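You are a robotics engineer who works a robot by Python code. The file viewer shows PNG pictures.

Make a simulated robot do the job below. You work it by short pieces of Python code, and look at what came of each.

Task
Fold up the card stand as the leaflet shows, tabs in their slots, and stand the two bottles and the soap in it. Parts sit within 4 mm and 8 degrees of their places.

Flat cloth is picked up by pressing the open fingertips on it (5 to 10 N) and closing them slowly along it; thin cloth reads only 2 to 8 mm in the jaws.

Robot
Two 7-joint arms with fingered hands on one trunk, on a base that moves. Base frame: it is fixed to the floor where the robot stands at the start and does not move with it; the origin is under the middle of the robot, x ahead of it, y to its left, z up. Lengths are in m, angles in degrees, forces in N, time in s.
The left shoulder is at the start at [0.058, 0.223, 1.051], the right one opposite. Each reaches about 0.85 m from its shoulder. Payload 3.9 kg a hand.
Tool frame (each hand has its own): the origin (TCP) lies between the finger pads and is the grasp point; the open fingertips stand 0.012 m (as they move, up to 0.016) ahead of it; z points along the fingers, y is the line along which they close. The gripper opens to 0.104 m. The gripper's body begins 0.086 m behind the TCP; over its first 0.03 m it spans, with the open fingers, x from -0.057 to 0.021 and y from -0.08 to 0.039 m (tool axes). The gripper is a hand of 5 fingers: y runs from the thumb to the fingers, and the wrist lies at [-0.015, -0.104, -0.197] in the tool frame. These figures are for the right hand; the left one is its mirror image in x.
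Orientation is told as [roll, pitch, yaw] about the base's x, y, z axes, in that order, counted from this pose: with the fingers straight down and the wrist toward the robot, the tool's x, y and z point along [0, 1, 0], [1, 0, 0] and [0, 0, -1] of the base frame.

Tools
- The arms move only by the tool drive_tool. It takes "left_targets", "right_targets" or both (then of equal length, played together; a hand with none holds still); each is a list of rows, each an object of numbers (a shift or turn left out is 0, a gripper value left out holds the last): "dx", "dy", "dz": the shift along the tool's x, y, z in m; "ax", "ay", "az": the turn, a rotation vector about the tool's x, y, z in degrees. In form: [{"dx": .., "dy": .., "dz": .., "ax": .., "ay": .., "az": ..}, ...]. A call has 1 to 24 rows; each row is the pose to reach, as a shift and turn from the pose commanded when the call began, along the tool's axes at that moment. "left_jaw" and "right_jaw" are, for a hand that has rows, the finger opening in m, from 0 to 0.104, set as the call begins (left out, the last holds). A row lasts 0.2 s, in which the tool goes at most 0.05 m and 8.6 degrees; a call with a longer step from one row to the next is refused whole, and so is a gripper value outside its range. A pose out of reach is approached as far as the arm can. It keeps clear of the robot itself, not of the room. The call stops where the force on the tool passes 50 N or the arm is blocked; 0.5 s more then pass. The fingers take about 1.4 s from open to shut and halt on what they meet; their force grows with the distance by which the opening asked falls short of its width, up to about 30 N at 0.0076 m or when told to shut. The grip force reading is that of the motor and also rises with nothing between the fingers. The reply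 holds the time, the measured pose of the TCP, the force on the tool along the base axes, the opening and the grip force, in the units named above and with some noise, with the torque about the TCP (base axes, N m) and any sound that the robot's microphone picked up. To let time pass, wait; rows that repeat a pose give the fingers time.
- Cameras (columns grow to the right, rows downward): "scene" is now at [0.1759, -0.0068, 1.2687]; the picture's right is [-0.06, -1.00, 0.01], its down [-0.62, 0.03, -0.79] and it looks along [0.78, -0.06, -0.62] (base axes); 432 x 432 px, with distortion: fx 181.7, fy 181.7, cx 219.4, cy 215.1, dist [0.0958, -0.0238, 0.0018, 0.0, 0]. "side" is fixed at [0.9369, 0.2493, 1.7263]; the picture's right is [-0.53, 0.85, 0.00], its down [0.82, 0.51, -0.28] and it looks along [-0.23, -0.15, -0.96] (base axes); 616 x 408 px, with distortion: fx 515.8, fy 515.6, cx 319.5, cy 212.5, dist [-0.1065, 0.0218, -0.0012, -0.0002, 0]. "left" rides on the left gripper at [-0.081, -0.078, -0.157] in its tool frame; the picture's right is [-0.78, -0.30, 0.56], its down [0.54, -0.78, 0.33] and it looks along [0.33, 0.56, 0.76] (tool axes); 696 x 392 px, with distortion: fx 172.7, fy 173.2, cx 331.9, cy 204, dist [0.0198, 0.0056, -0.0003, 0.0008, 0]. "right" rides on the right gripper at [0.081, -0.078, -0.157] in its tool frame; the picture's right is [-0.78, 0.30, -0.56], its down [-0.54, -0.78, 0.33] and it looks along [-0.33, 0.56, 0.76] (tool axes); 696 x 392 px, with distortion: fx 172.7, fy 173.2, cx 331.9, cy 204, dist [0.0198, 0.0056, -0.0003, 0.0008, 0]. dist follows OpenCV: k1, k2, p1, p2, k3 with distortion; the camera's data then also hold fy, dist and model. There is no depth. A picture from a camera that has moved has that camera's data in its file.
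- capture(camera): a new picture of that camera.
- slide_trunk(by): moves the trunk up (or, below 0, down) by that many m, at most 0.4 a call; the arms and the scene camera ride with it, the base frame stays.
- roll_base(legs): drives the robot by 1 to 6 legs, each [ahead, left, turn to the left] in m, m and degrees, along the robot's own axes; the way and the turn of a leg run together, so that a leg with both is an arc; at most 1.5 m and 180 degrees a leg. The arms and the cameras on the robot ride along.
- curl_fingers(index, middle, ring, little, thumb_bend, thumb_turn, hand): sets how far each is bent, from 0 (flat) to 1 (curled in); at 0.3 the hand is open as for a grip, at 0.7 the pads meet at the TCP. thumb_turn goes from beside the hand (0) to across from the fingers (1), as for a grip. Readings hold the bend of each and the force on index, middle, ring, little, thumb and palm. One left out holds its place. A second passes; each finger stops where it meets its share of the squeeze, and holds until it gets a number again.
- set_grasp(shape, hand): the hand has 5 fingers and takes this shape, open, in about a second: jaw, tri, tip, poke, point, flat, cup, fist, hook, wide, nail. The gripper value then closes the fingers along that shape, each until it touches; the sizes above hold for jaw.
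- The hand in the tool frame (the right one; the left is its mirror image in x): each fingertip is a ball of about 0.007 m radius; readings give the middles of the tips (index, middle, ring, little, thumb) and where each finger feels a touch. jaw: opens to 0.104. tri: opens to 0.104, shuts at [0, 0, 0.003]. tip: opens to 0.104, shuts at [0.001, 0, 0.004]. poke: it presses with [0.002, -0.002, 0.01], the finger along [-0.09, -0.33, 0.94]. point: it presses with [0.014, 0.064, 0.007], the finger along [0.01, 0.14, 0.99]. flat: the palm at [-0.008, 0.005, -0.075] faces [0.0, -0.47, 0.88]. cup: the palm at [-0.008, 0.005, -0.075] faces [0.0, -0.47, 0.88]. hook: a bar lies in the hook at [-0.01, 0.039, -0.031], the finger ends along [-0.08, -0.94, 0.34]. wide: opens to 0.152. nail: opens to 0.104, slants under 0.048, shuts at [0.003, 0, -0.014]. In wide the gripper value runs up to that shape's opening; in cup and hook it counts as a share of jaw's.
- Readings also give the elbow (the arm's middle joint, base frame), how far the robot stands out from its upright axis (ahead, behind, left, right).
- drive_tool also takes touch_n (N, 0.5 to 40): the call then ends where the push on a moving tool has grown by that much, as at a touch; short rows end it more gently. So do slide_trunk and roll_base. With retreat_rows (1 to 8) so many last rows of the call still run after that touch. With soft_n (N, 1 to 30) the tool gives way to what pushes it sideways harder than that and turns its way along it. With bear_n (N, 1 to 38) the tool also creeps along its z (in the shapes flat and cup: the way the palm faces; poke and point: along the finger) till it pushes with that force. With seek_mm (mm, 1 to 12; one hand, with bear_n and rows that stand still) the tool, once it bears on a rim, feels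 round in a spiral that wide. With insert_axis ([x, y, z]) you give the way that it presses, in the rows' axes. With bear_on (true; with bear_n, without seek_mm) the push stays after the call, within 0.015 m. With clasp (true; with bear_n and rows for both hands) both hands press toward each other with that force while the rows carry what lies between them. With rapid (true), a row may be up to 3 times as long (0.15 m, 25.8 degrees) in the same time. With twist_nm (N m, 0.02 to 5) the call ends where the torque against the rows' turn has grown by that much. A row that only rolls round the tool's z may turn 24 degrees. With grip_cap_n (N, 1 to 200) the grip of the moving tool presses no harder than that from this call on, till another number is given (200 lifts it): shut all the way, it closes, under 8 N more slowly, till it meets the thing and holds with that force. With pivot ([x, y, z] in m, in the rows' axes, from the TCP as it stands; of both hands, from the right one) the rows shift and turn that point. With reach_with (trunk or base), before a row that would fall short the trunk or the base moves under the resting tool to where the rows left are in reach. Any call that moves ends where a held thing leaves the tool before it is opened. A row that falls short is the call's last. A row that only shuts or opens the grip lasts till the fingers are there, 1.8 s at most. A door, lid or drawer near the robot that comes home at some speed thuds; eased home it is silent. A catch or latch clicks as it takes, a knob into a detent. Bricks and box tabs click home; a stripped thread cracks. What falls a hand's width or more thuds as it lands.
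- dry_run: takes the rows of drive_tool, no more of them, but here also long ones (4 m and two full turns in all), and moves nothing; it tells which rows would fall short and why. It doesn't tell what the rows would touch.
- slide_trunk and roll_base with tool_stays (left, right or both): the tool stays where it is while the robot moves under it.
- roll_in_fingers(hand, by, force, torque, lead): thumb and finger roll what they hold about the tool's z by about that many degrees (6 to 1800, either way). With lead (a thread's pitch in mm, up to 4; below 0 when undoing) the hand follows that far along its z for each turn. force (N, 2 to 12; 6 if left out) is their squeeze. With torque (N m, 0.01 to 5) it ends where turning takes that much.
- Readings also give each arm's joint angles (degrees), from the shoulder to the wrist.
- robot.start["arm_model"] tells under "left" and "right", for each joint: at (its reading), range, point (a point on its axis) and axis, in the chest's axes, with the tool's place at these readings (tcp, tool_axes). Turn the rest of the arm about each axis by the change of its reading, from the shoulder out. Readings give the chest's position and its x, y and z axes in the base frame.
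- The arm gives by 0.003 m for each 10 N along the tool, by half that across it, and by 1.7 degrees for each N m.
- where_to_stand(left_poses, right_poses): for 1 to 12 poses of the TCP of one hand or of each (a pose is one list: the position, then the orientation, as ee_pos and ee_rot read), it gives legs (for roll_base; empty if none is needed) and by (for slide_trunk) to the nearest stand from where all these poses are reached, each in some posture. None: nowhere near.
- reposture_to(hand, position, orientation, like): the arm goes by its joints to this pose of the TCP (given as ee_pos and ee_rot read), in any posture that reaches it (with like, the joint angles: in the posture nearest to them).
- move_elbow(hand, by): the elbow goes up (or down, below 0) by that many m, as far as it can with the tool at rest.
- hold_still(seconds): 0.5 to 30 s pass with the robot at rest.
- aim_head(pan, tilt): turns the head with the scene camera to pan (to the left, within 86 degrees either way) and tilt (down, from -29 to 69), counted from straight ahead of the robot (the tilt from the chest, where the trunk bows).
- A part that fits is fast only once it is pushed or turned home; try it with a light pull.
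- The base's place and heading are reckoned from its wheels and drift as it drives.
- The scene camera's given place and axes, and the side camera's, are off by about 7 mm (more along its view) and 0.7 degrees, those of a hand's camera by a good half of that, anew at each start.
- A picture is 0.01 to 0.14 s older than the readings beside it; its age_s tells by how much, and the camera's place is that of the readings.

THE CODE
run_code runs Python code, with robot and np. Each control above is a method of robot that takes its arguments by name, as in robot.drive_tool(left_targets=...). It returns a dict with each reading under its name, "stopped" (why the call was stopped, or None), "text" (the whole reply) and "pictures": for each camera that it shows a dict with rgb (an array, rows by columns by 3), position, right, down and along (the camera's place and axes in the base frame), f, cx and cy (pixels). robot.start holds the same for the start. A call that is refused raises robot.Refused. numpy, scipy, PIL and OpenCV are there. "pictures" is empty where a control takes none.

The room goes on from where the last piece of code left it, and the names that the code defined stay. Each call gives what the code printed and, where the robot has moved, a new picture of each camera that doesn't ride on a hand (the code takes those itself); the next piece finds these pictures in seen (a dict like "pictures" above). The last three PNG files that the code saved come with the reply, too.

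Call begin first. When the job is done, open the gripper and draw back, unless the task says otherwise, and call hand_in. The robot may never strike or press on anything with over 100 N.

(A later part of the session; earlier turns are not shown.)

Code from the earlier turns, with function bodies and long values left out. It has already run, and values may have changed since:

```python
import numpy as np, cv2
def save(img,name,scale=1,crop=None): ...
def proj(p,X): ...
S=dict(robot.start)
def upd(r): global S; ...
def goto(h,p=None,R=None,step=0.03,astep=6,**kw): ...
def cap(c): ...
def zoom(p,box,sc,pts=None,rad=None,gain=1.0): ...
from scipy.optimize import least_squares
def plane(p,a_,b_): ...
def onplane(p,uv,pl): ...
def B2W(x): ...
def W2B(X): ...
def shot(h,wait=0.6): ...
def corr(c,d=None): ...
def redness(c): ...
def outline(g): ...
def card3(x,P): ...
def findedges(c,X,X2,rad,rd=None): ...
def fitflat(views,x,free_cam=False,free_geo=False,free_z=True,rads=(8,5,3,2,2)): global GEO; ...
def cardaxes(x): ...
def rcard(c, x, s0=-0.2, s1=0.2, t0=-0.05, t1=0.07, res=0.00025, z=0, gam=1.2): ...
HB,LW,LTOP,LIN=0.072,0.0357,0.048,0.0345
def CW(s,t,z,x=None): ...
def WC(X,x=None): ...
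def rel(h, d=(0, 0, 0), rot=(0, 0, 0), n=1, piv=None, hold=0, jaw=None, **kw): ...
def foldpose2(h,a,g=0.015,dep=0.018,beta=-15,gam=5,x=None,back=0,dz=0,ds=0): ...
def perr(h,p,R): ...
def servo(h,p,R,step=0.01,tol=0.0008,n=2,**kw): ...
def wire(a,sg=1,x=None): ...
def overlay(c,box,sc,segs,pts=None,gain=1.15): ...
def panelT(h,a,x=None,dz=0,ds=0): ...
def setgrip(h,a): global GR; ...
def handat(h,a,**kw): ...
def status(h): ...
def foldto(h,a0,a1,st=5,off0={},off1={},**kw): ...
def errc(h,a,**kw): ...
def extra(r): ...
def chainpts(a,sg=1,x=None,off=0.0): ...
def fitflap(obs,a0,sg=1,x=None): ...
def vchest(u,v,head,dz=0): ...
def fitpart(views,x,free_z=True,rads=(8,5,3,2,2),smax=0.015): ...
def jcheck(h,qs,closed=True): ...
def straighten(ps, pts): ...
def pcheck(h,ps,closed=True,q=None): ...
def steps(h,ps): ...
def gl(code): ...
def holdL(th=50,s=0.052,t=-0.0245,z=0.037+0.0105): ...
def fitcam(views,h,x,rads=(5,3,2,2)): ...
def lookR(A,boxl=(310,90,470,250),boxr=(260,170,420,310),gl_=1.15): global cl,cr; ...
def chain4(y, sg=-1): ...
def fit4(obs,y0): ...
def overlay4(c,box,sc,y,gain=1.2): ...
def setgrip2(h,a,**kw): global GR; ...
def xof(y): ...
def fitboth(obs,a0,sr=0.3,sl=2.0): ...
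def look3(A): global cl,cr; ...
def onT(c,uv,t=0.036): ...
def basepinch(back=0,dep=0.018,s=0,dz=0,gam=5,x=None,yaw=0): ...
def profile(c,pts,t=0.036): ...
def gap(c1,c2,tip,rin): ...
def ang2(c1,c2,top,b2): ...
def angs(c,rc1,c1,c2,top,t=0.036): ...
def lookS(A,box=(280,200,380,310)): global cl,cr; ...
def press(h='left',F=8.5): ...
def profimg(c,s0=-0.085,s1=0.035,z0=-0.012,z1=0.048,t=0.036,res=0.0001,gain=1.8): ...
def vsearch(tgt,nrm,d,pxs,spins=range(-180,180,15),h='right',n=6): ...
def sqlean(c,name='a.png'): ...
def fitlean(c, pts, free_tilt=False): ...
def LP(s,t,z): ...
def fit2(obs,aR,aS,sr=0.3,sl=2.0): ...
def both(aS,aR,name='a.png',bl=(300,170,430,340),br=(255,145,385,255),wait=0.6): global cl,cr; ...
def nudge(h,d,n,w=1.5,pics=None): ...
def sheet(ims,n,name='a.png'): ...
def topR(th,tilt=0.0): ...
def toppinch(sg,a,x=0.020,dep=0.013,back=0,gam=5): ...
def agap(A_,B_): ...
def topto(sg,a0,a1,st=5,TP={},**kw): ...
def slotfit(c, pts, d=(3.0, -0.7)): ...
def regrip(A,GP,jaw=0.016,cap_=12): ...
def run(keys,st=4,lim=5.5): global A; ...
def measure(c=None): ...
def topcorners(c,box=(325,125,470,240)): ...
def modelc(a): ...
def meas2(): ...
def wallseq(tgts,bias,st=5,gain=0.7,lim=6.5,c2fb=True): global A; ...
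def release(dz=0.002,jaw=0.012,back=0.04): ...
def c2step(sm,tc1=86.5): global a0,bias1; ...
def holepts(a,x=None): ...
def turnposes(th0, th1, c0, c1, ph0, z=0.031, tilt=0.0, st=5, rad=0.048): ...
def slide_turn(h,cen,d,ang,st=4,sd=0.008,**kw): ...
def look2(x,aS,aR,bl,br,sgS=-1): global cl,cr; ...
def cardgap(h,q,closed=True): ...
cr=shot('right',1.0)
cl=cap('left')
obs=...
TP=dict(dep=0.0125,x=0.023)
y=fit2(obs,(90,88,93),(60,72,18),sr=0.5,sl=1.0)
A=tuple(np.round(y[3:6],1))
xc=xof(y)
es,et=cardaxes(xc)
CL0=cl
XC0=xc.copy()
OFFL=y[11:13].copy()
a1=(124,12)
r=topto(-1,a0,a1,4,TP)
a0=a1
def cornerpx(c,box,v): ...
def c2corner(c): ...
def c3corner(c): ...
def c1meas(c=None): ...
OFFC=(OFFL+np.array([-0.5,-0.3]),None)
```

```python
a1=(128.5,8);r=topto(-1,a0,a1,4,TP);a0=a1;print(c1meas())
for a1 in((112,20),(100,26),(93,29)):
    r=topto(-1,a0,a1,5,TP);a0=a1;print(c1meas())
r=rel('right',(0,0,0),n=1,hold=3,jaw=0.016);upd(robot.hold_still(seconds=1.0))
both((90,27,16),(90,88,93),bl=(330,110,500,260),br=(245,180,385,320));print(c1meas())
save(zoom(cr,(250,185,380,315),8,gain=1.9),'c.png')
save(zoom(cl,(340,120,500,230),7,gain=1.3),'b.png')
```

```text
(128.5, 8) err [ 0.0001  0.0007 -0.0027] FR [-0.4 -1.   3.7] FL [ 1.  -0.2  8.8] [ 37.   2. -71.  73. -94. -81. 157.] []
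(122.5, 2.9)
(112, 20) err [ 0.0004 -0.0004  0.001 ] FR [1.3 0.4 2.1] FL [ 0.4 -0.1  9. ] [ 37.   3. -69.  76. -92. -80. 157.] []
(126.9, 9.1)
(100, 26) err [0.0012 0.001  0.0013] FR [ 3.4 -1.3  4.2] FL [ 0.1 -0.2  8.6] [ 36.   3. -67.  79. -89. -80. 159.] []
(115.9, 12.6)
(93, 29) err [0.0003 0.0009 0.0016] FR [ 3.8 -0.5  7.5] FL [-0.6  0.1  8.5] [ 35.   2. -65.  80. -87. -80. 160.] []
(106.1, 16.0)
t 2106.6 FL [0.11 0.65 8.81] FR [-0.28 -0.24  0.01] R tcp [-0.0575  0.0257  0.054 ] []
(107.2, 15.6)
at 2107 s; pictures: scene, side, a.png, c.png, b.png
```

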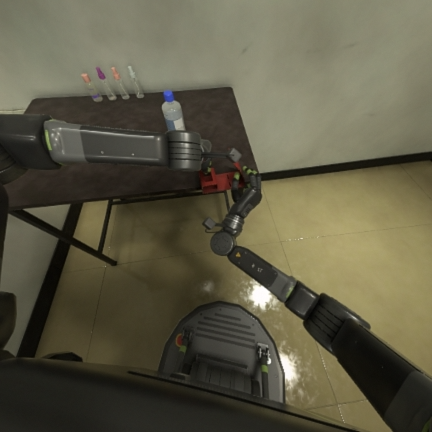

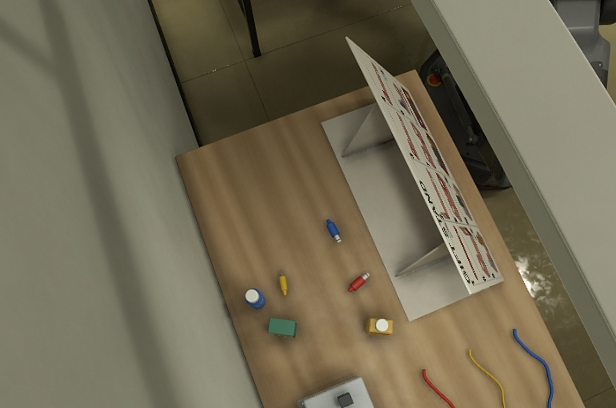

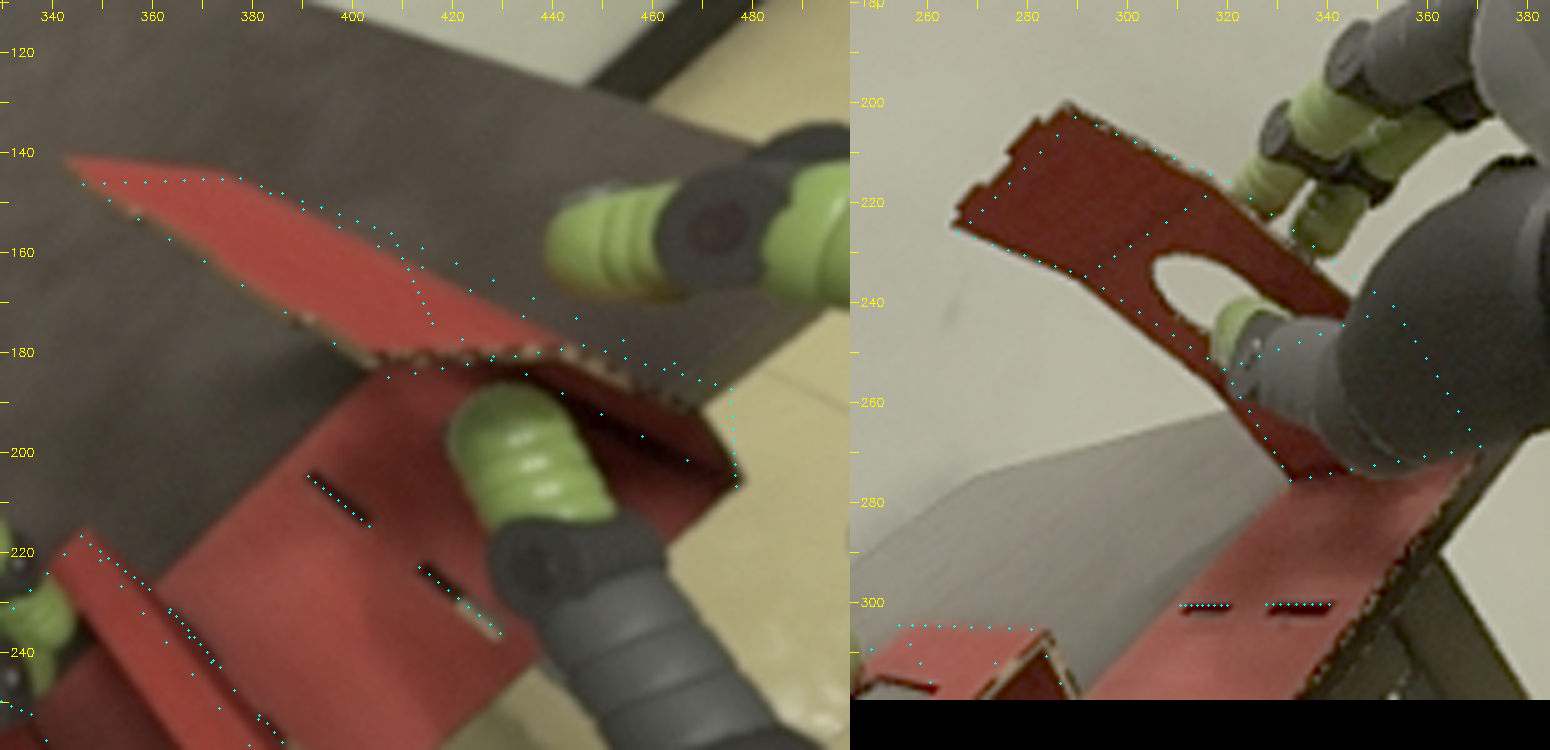

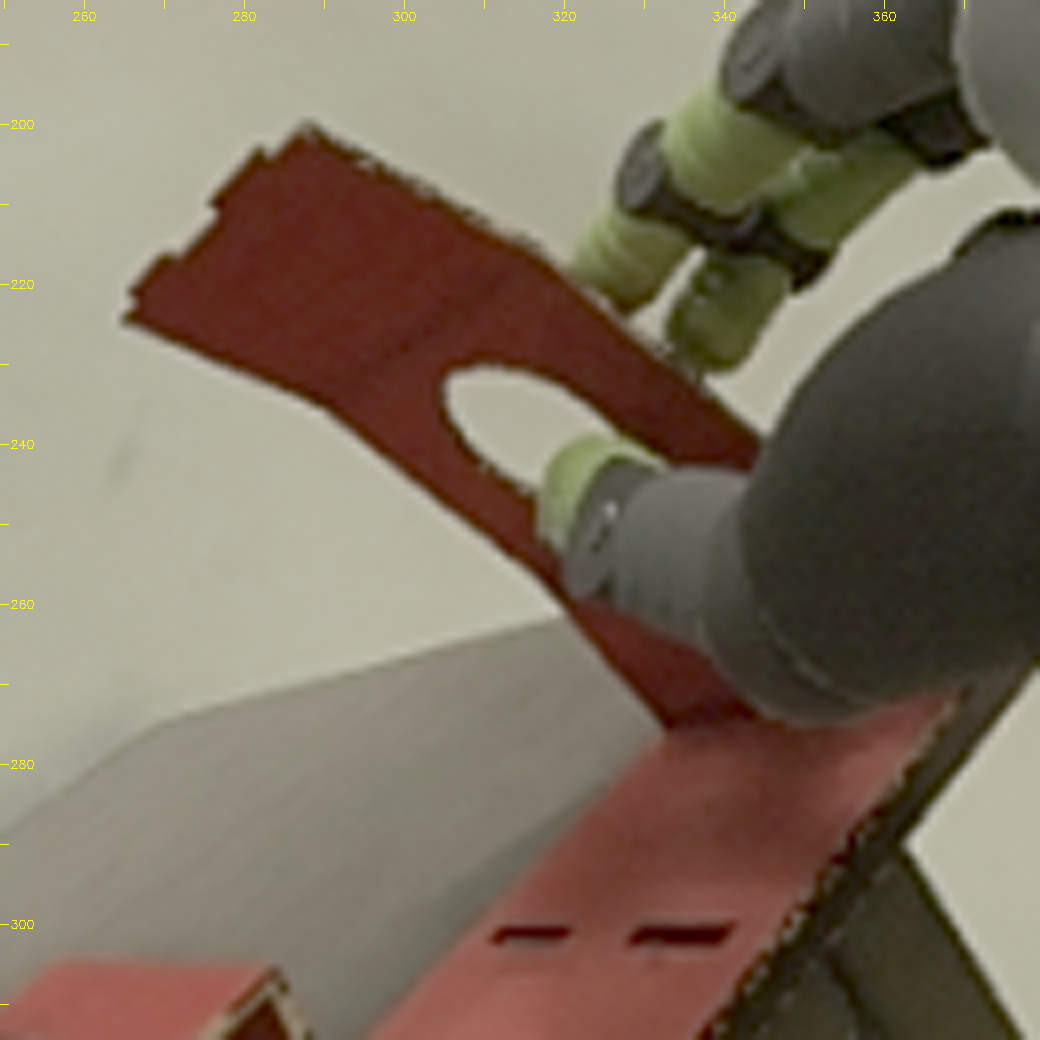

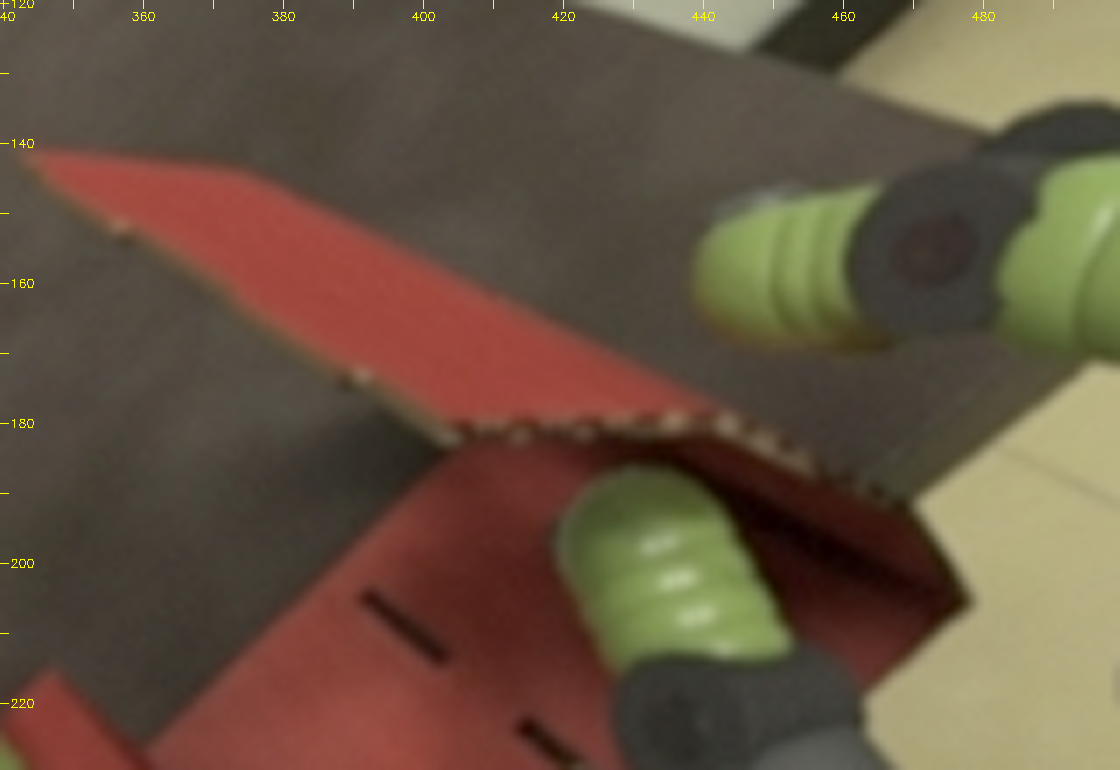

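```python
obs=[(cl,1,(2,-1),(347,215.3),1),(cl,-1,(1,1),(470,191),1),(cl,-1,(0,1),(478,205.5),0),(cl,-1,(2,1),(443,178.7),1),(cl,-1,(3,1),(404,182.5),0),(cl,-1,(3,-1),(342,141.3),0),(cl,-1,(2,-1),(374,144),1),
(cr,-1,(3,-1),(264.5,224.3),0),(cr,-1,(3,1),(288,200),0),(cr,-1,(2,-1),(290,235.5),0),(cr,-1,(2,1),(316,215),1),(cr,-1,(0,-1),(332.7,275.5),0),(cr,1,(2,1),(283.5,305.3),1),(cr,1,(2,-1),(256,304.7),1)]
y=fit2(obs,(90,88,93),(97,15,16),sr=0.5,sl=1.0)
```

```text
pose [-0.0004  0.0006 -0.2036] dz 0.0013 square [101.1  11.8  14.4] round [90.  91.6 92.9] px [ 0.1  0.6 -0.6 -1.3]
[-0.3 -0.1  0.2  0.3 -0.6 -0.3 -0.3  0.   0.1 -0.8  0.8  1.3  0.5  0.3 -0.2 -0.3 -1.1 -0.2 -0.8 -0.5  1.6  0.1  0.2 -0.3 -0.3  0.2  0.6 -0.1]
at 2107 s; pictures: none, as the robot has not moved
```

```python
A=(101,12,14.4)
servo('right',*toppinch(-1,A,**TP),step=0.003)
r=rel('right',(0,0,0),n=1,hold=2,jaw=0.0,grip_cap_n=12);extra(r)
upd(robot.hold_still(seconds=0.5));print(WC(xc[:3]+np.array(S['right_mean force'])).round(1))
a0=A[:2]
for a1 in((95,30),(91,52),(89,68)):
    r=topto(-1,a0,a1,5,TP);a0=a1;print(c1meas())
    if r['stopped'] or np.linalg.norm(S['right_mean force'])>5.5:break
both(a0+(14,),(90,88,93),bl=(330,120,500,260),br=(245,180,385,320))
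save(zoom(cr,(250,185,380,315),8,gain=1.9),'c.png')
save(zoom(cl,(335,135,495,245),7,gain=1.3),'b.png')
```

```text
servo right [0.002  0.5809]
[]
[-0.6 -0.4  1. ]
(95, 30) err [ 0.0019 -0.0007  0.001 ] FR [1.7 0.5 3.4] FL [-0.5  0.4  8.6] [ 36.   3. -66.  79. -89. -79. 159.] []
(113.8, 12.7)
(91, 52) err [-0.0001  0.0005 -0.0001] FR [ 2.5 -1.7  4.1] FL [-0.7  0.5  8.8] [ 38.   6. -70.  76. -97. -78. 154.] []
(94.1, 0.2)
(89, 68) err [-0.0001 -0.001   0.0007] FR [1.7 0.6 3.4] FL [-0.6  0.6  8.6] [  40.   10.  -74.   73. -102.  -76.  150.] []
(92.0, 0.4)
t 2119.5 FL [-0.74  0.36  8.42] FR [2.08 0.48 3.35] R tcp [-0.0514  0.0254  0.0441] []
at 2120 s; pictures: scene, side, a.png, c.png, b.png
```

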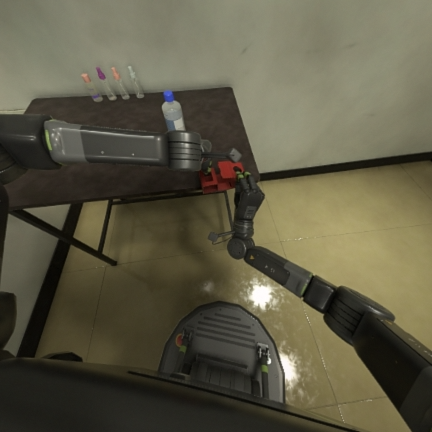

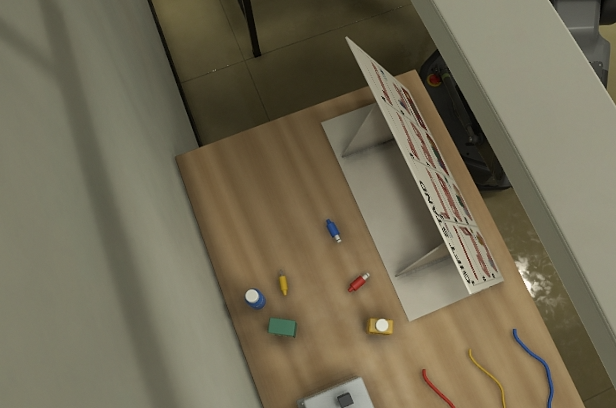

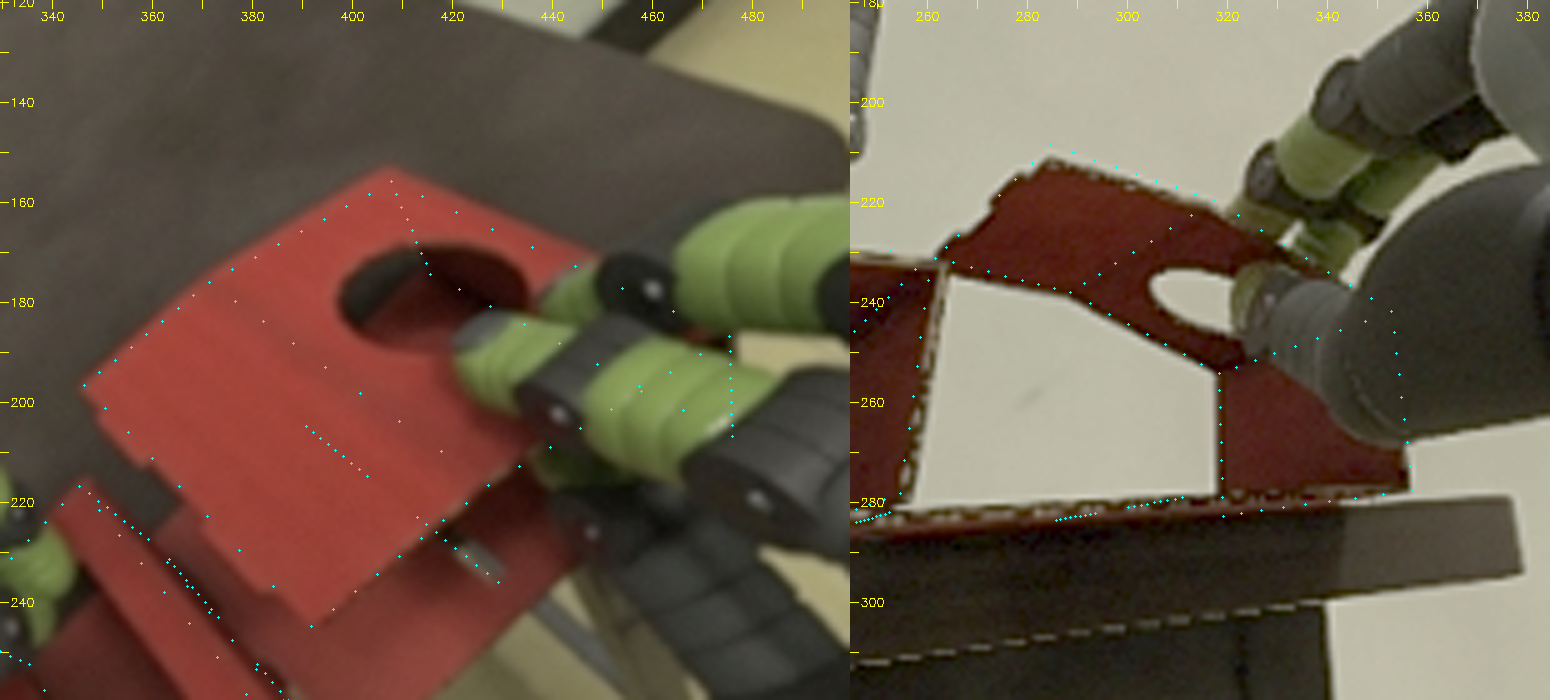

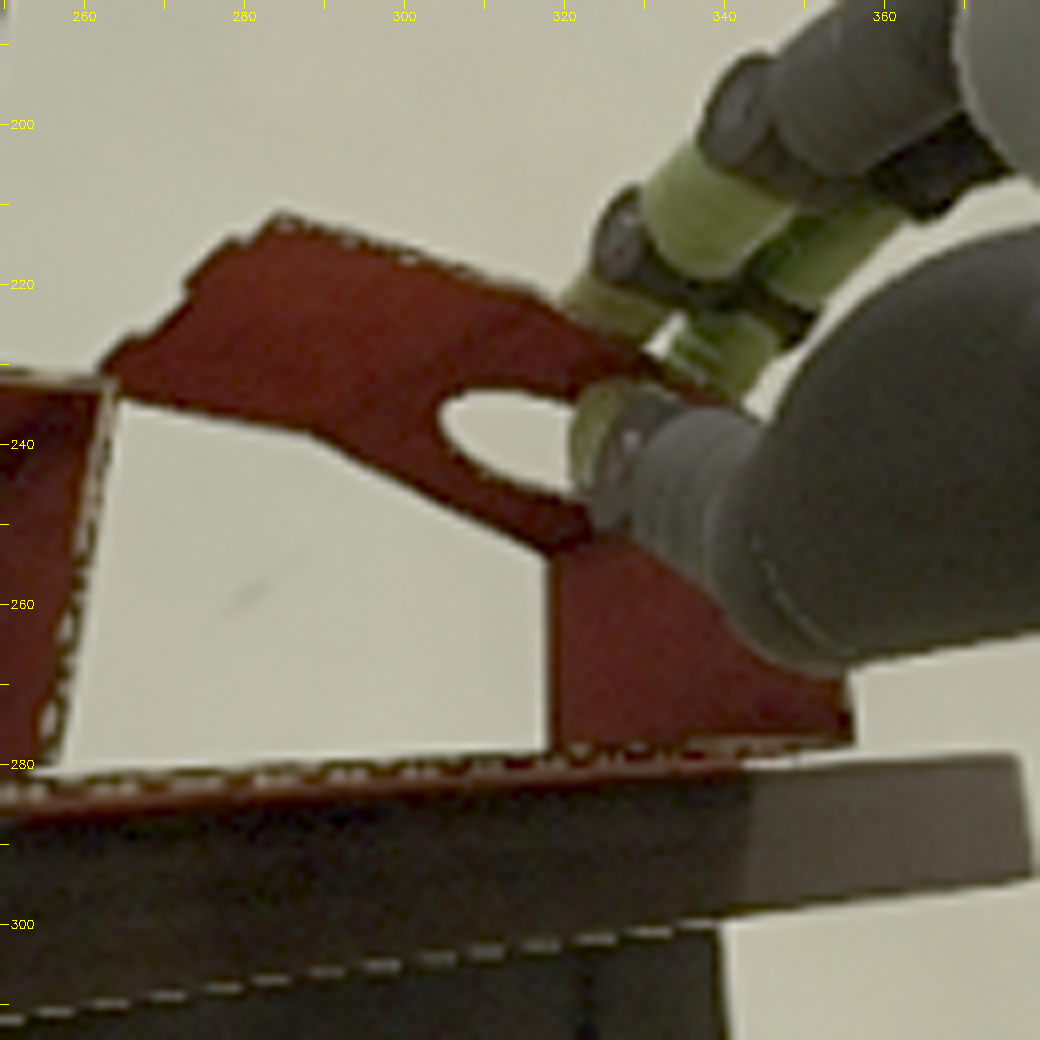

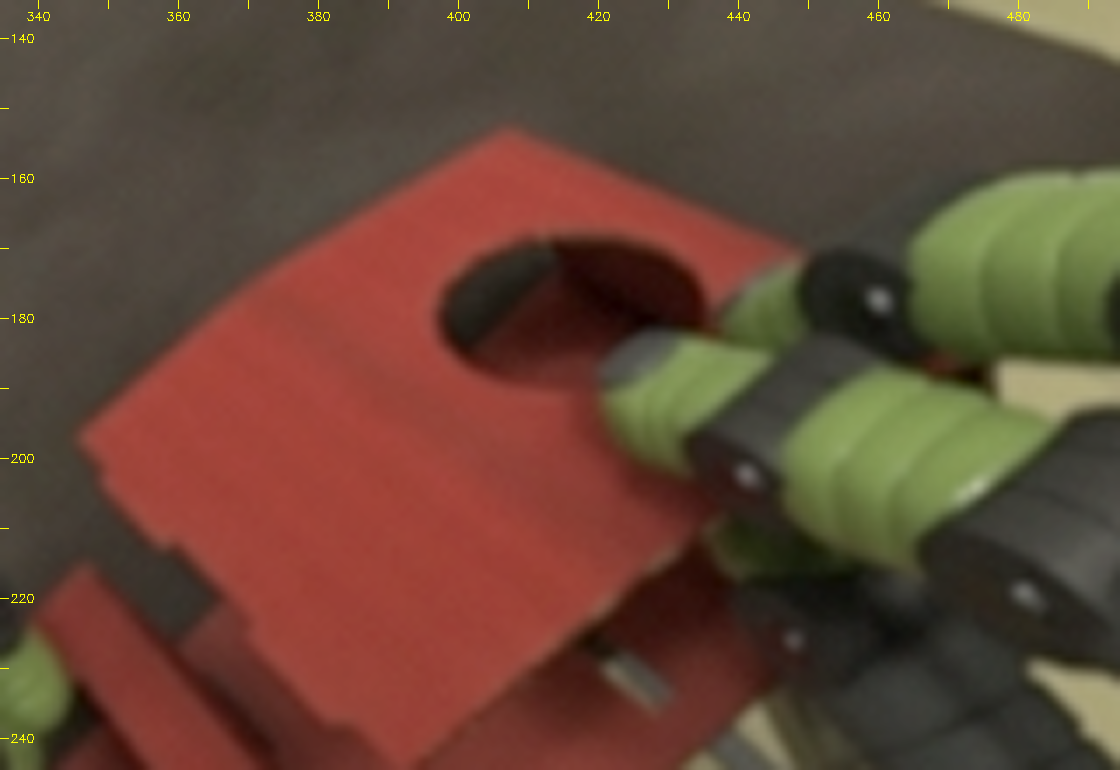

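```python
obs=[(cl,1,(2,-1),(346.7,215.3),1),(cl,-1,(1,-1),(407,152.5),1),(cl,-1,(2,-1),(369,175),1),(cl,-1,(3,-1),(345.5,197),1),(cl,-1,(3,1),(392,244.5),1),
(cr,-1,(1,-1),(318,254),0),(cr,-1,(0,1),(356.3,277.3),0),(cr,-1,(2,-1),(288,238.7),0),(cr,-1,(3,1),(284.5,211),1),(cr,-1,(2,1),(315,220.5),1),(cr,1,(2,1),(264.5,231.5),1)]
y=fit2(obs,(90,88,93),(90,68,14),sr=1.0,sl=1.0)
print(c2corner(cl),proj(corr(CL0),chainpts((y[3],85,90),-1,XC0,0.001)[(1,-1)])[0],OFFC)
```

```text
pose [-0.0008 -0.001   0.6049] dz 0.0013 square [89.4 69.8 15.5] round [91.5 89.4 93. ] px [-0.3  0.5 -0.3 -0.3]
[-0.3 -0.5 -0.5  0.6  1.   0.2  0.5  0.1 -0.6 -0.2 -0.5  0.  -0.  -0.5 -0.5  0.4 -0.5 -0.   1.8 -0.4 -0.1  0.2]
[407.2039 153.7829] [409.3183 153.6004] (array([-1.238 , -1.3624]), None)
at 2120 s; pictures: none, as the robot has not moved
```

```python
off=c2corner(cl)-proj(corr(CL0),chainpts((90,85,90),-1,XC0,0.001)[(1,-1)])[0];OFFC=(off,None);print(off,c1meas())
bias1=-0.5
for sm in(168,180,191,200):
    r=c2step(sm)
    if r['stopped'] or np.linalg.norm(S['right_mean force'])>6.5:break
both((86.5,sm-86.5,5),(90,88,93),bl=(330,130,500,270),br=(245,170,385,310))
```

```text
[-1.8275 -0.0925] (90.0, 0.0)
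(86.0, 82.0) err [-0.0026 -0.0016 -0.0005] FR [ 2.3 -1.6  2.7] FL [-0.7  0.8  9. ] [  42.   12.  -76.   72. -106.  -74.  146.] []
   c1 (84.0, 0.3)
(np.float64(87.8), np.float64(92.2)) err [-0.0001  0.0025 -0.0004] FR [-0.9 -0.3  1.4] FL [-0.7  0.1  8.4] [  44.   15.  -79.   73. -110.  -71.  140.] []
   c1 (82.4, 1.9)
(np.float64(87.8), np.float64(103.2)) err [-0.0007  0.0008 -0.0004] FR [-1.2  0.4  1. ] FL [ 0.5 -0.1  8.4] [  46.   18.  -81.   73. -114.  -68.  136.] []
   c1 (84.2, 1.1)
(np.float64(89.4), np.float64(110.6)) err [ 0.0003 -0.0011  0.0005] FR [-1.6  1.4  1.1] FL [ 0.6 -0.2  8.5] [  48.   20.  -83.   73. -117.  -65.  133.] []
   c1 (87.0, 0.8)
t 2128.4 FL [ 0.67 -0.28  8.37] FR [-1.12  1.24  1.23] R tcp [-0.0504  0.0254  0.027 ] []
at 2128 s; pictures: scene, side, a.png
```

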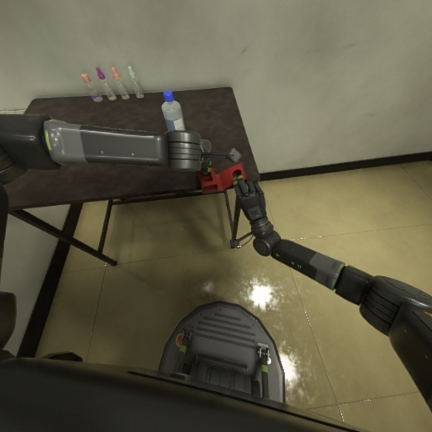

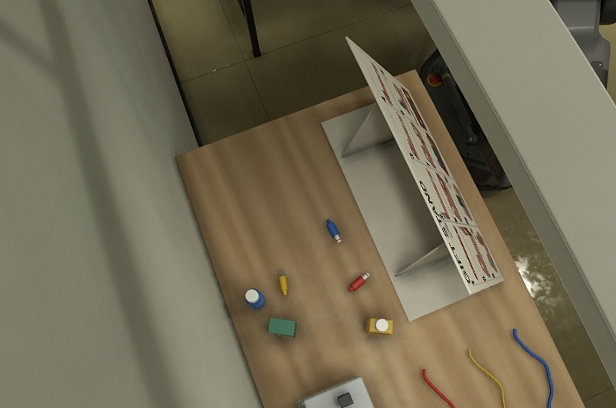

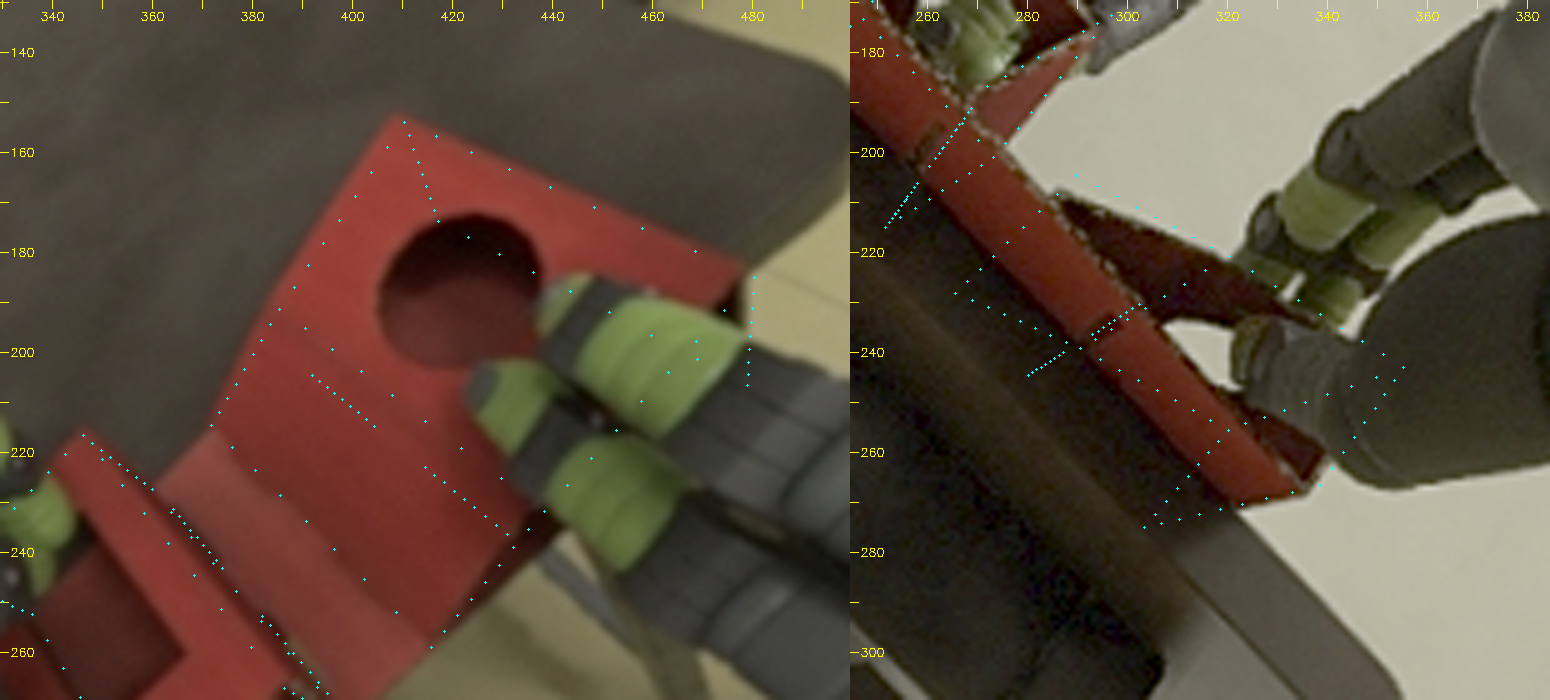

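```python
for sm in(207,212):
    r=c2step(sm)
both((86.5,sm-86.5,-10),(90,88,93),bl=(330,130,500,270),br=(245,150,385,290))
save(zoom(cl,(355,140,495,270),7,gain=1.3),'b.png')
m=c1meas(cl)
for c2_ in(116,120,124,128):
    ph=np.radians([m[0],m[0]+c2_]);d=[np.array([np.cos(v),np.sin(v)]) for v in ph];n=np.array([np.sin(ph[1]),-np.cos(ph[1])])
    ring=[];
    for th in np.linspace(0,2*np.pi,73):
        q=np.array([HB,-0.001])+LW*d[0]+(0.024+0.0158*np.cos(th))*d[1]+0.001*n;ring.append(CW(-q[0],0.0158*np.sin(th),q[1],XC0))
    uv=proj(corr(CL0),np.array(ring))+OFFC[0];print(c2_,'c3',(proj(corr(CL0),chainpts((m[0],c2_,0),-1,XC0,0.001)[(2,-1)])[0]+OFFC[0]).round(1),'hole x',uv[:,0].min().round(1),'y',uv[:,1].min().round(1),uv[:,1].max().round(1))
```

```text
(np.float64(89.0), np.float64(118.0)) err [ 0.0014 -0.0005 -0.0001] FR [ 0.3 -0.2  1.5] FL [ 0.4 -0.1  8.6] [  50.   22.  -84.   75. -119.  -61.  129.] []
   c1 (87.6, 1.0)
(np.float64(88.2), np.float64(123.8)) err [-0.0005  0.0001 -0.0006] FR [ 2.5 -1.4  0.8] FL [-0.4 -0.1  8.7] [  51.   24.  -85.   76. -120.  -59.  127.] []
   c1 (86.6, 1.0)
t 2132.4 FL [-0.79  0.14  8.25] FR [ 2.51 -1.24  0.66] R tcp [-0.0544  0.0266  0.0217] []
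116 c3 [384.  191.2] hole x 405.6 y 172.6 204.3
120 c3 [385.8 191.7] hole x 406.8 y 172.8 204.6
124 c3 [387.6 191.9] hole x 408.1 y 173.0 204.8
128 c3 [389.5 192. ] hole x 409.4 y 173.1 204.8
at 2132 s; pictures: scene, side, a.png, b.png
```

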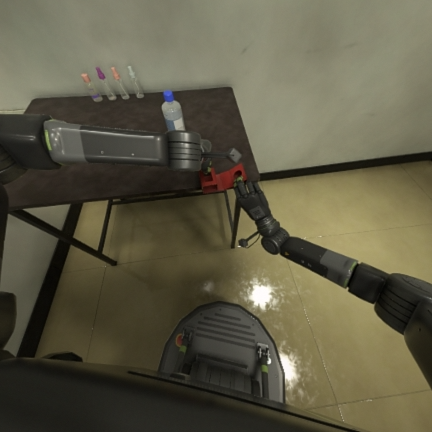

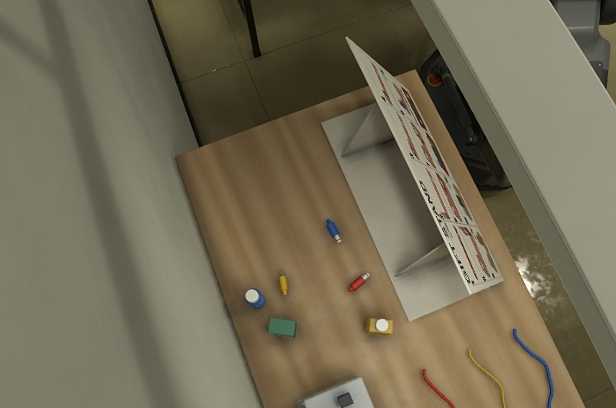

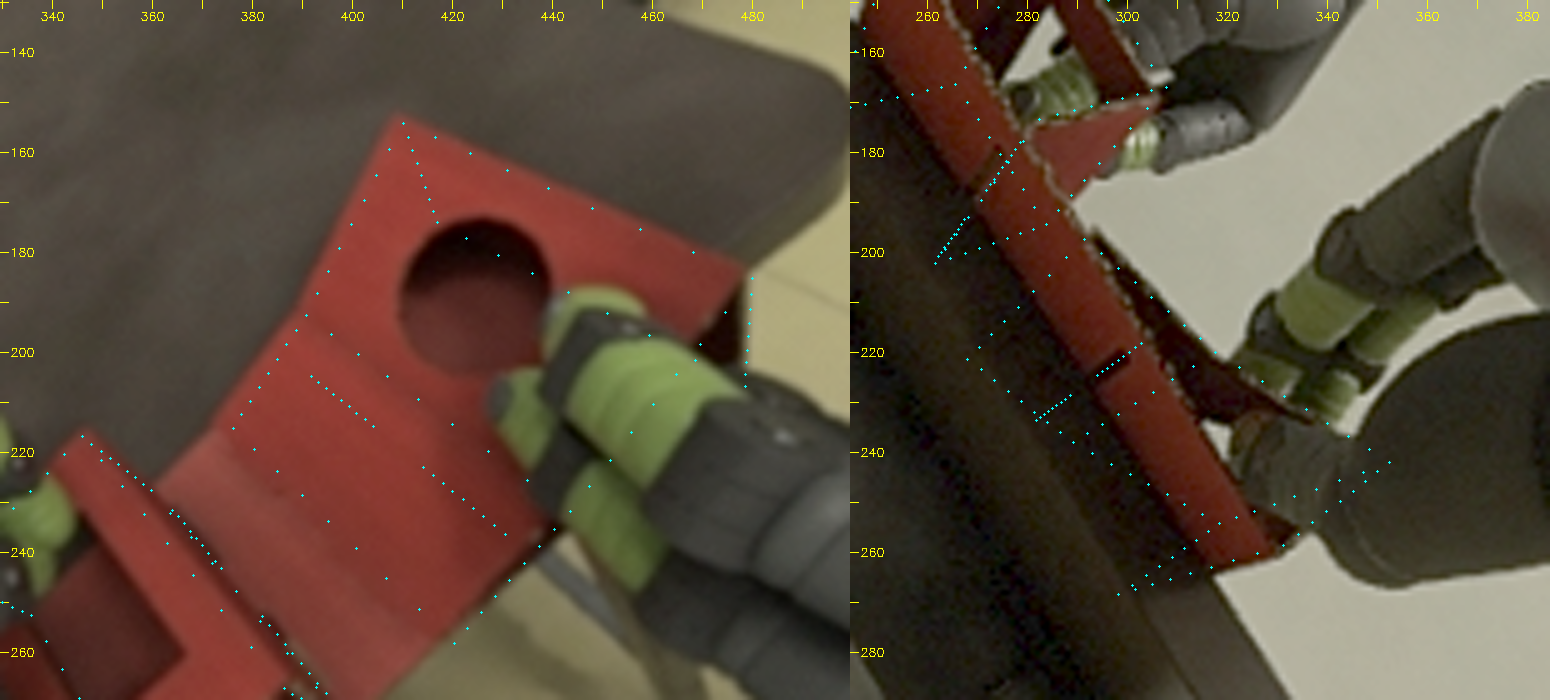

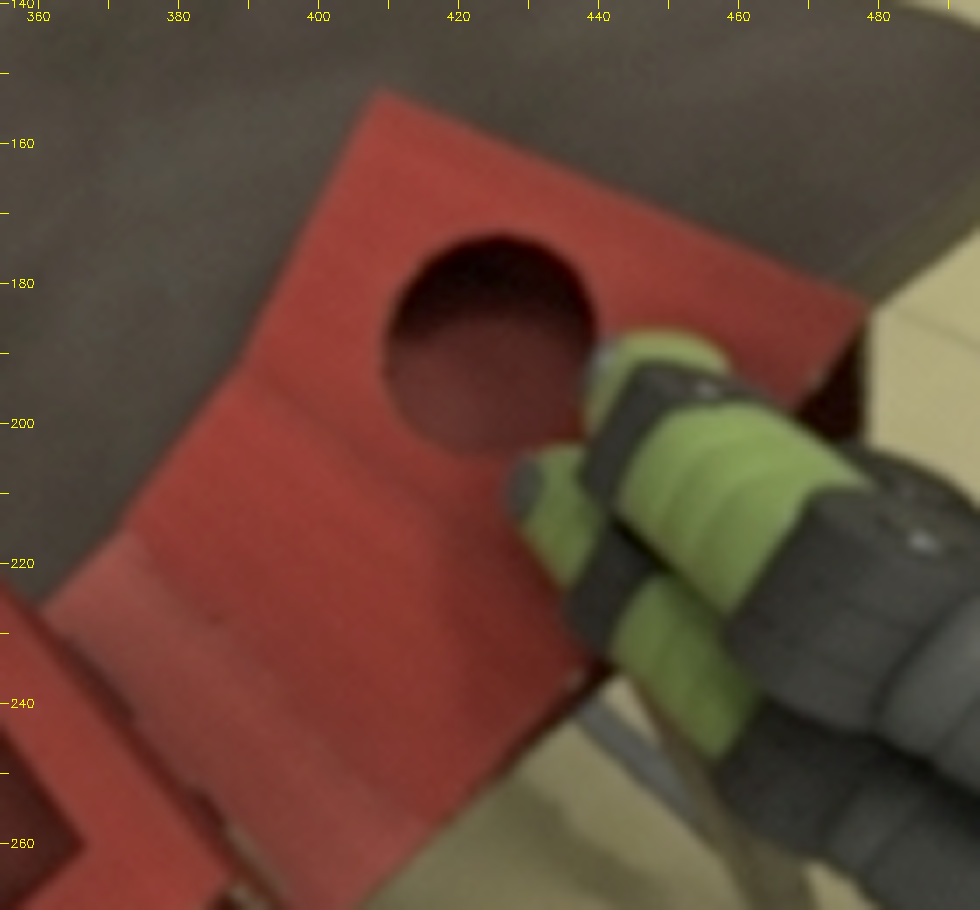

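```python
for sm in(204,195,185):c2step(sm,tc1=87.5)
r=rel('right',(0,0,0),n=1,hold=3,jaw=0.014);extra(r)
r=rel('right',0.036*et,n=4)
both((88,95,0),(90,88,93),bl=(330,130,500,270),br=(235,170,375,310));print(c1meas())
save(zoom(cl,(335,135,495,275),7,gain=1.3),'b.png')
save(zoom(cr,(230,180,360,300),8,gain=1.9),'c.png')
```

```text
(np.float64(89.2), np.float64(114.8)) err [ 0.0005  0.0005 -0.0004] FR [-1.2  0.   0.3] FL [ 0.1 -0.3  8.6] [  49.   22.  -84.   75. -118.  -62.  130.] []
   c1 (86.0, 1.4)
(np.float64(90.2), np.float64(104.8)) err [-0.0014 -0.0009  0.0004] FR [-2.   1.1  0.4] FL [ 0.5 -0.2  8.5] [  47.   19.  -82.   73. -115.  -67.  134.] []
   c1 (86.6, 1.2)
(np.float64(90.9), np.float64(94.1)) err [0.0011 0.0008 0.0013] FR [-0.6 -0.1  0.2] FL [ 0.3 -0.1  8.9] [  45.   16.  -80.   73. -112.  -70.  138.] []
   c1 (89.1, 1.7)
[]
t 2142.4 FL [ 0.27 -0.1   8.54] FR [-0.07  0.21  0.04] R tcp [-0.0459  0.0624  0.0334] []
(89.4, 1.3)
at 2142 s; pictures: scene, side, a.png, b.png, c.png
```

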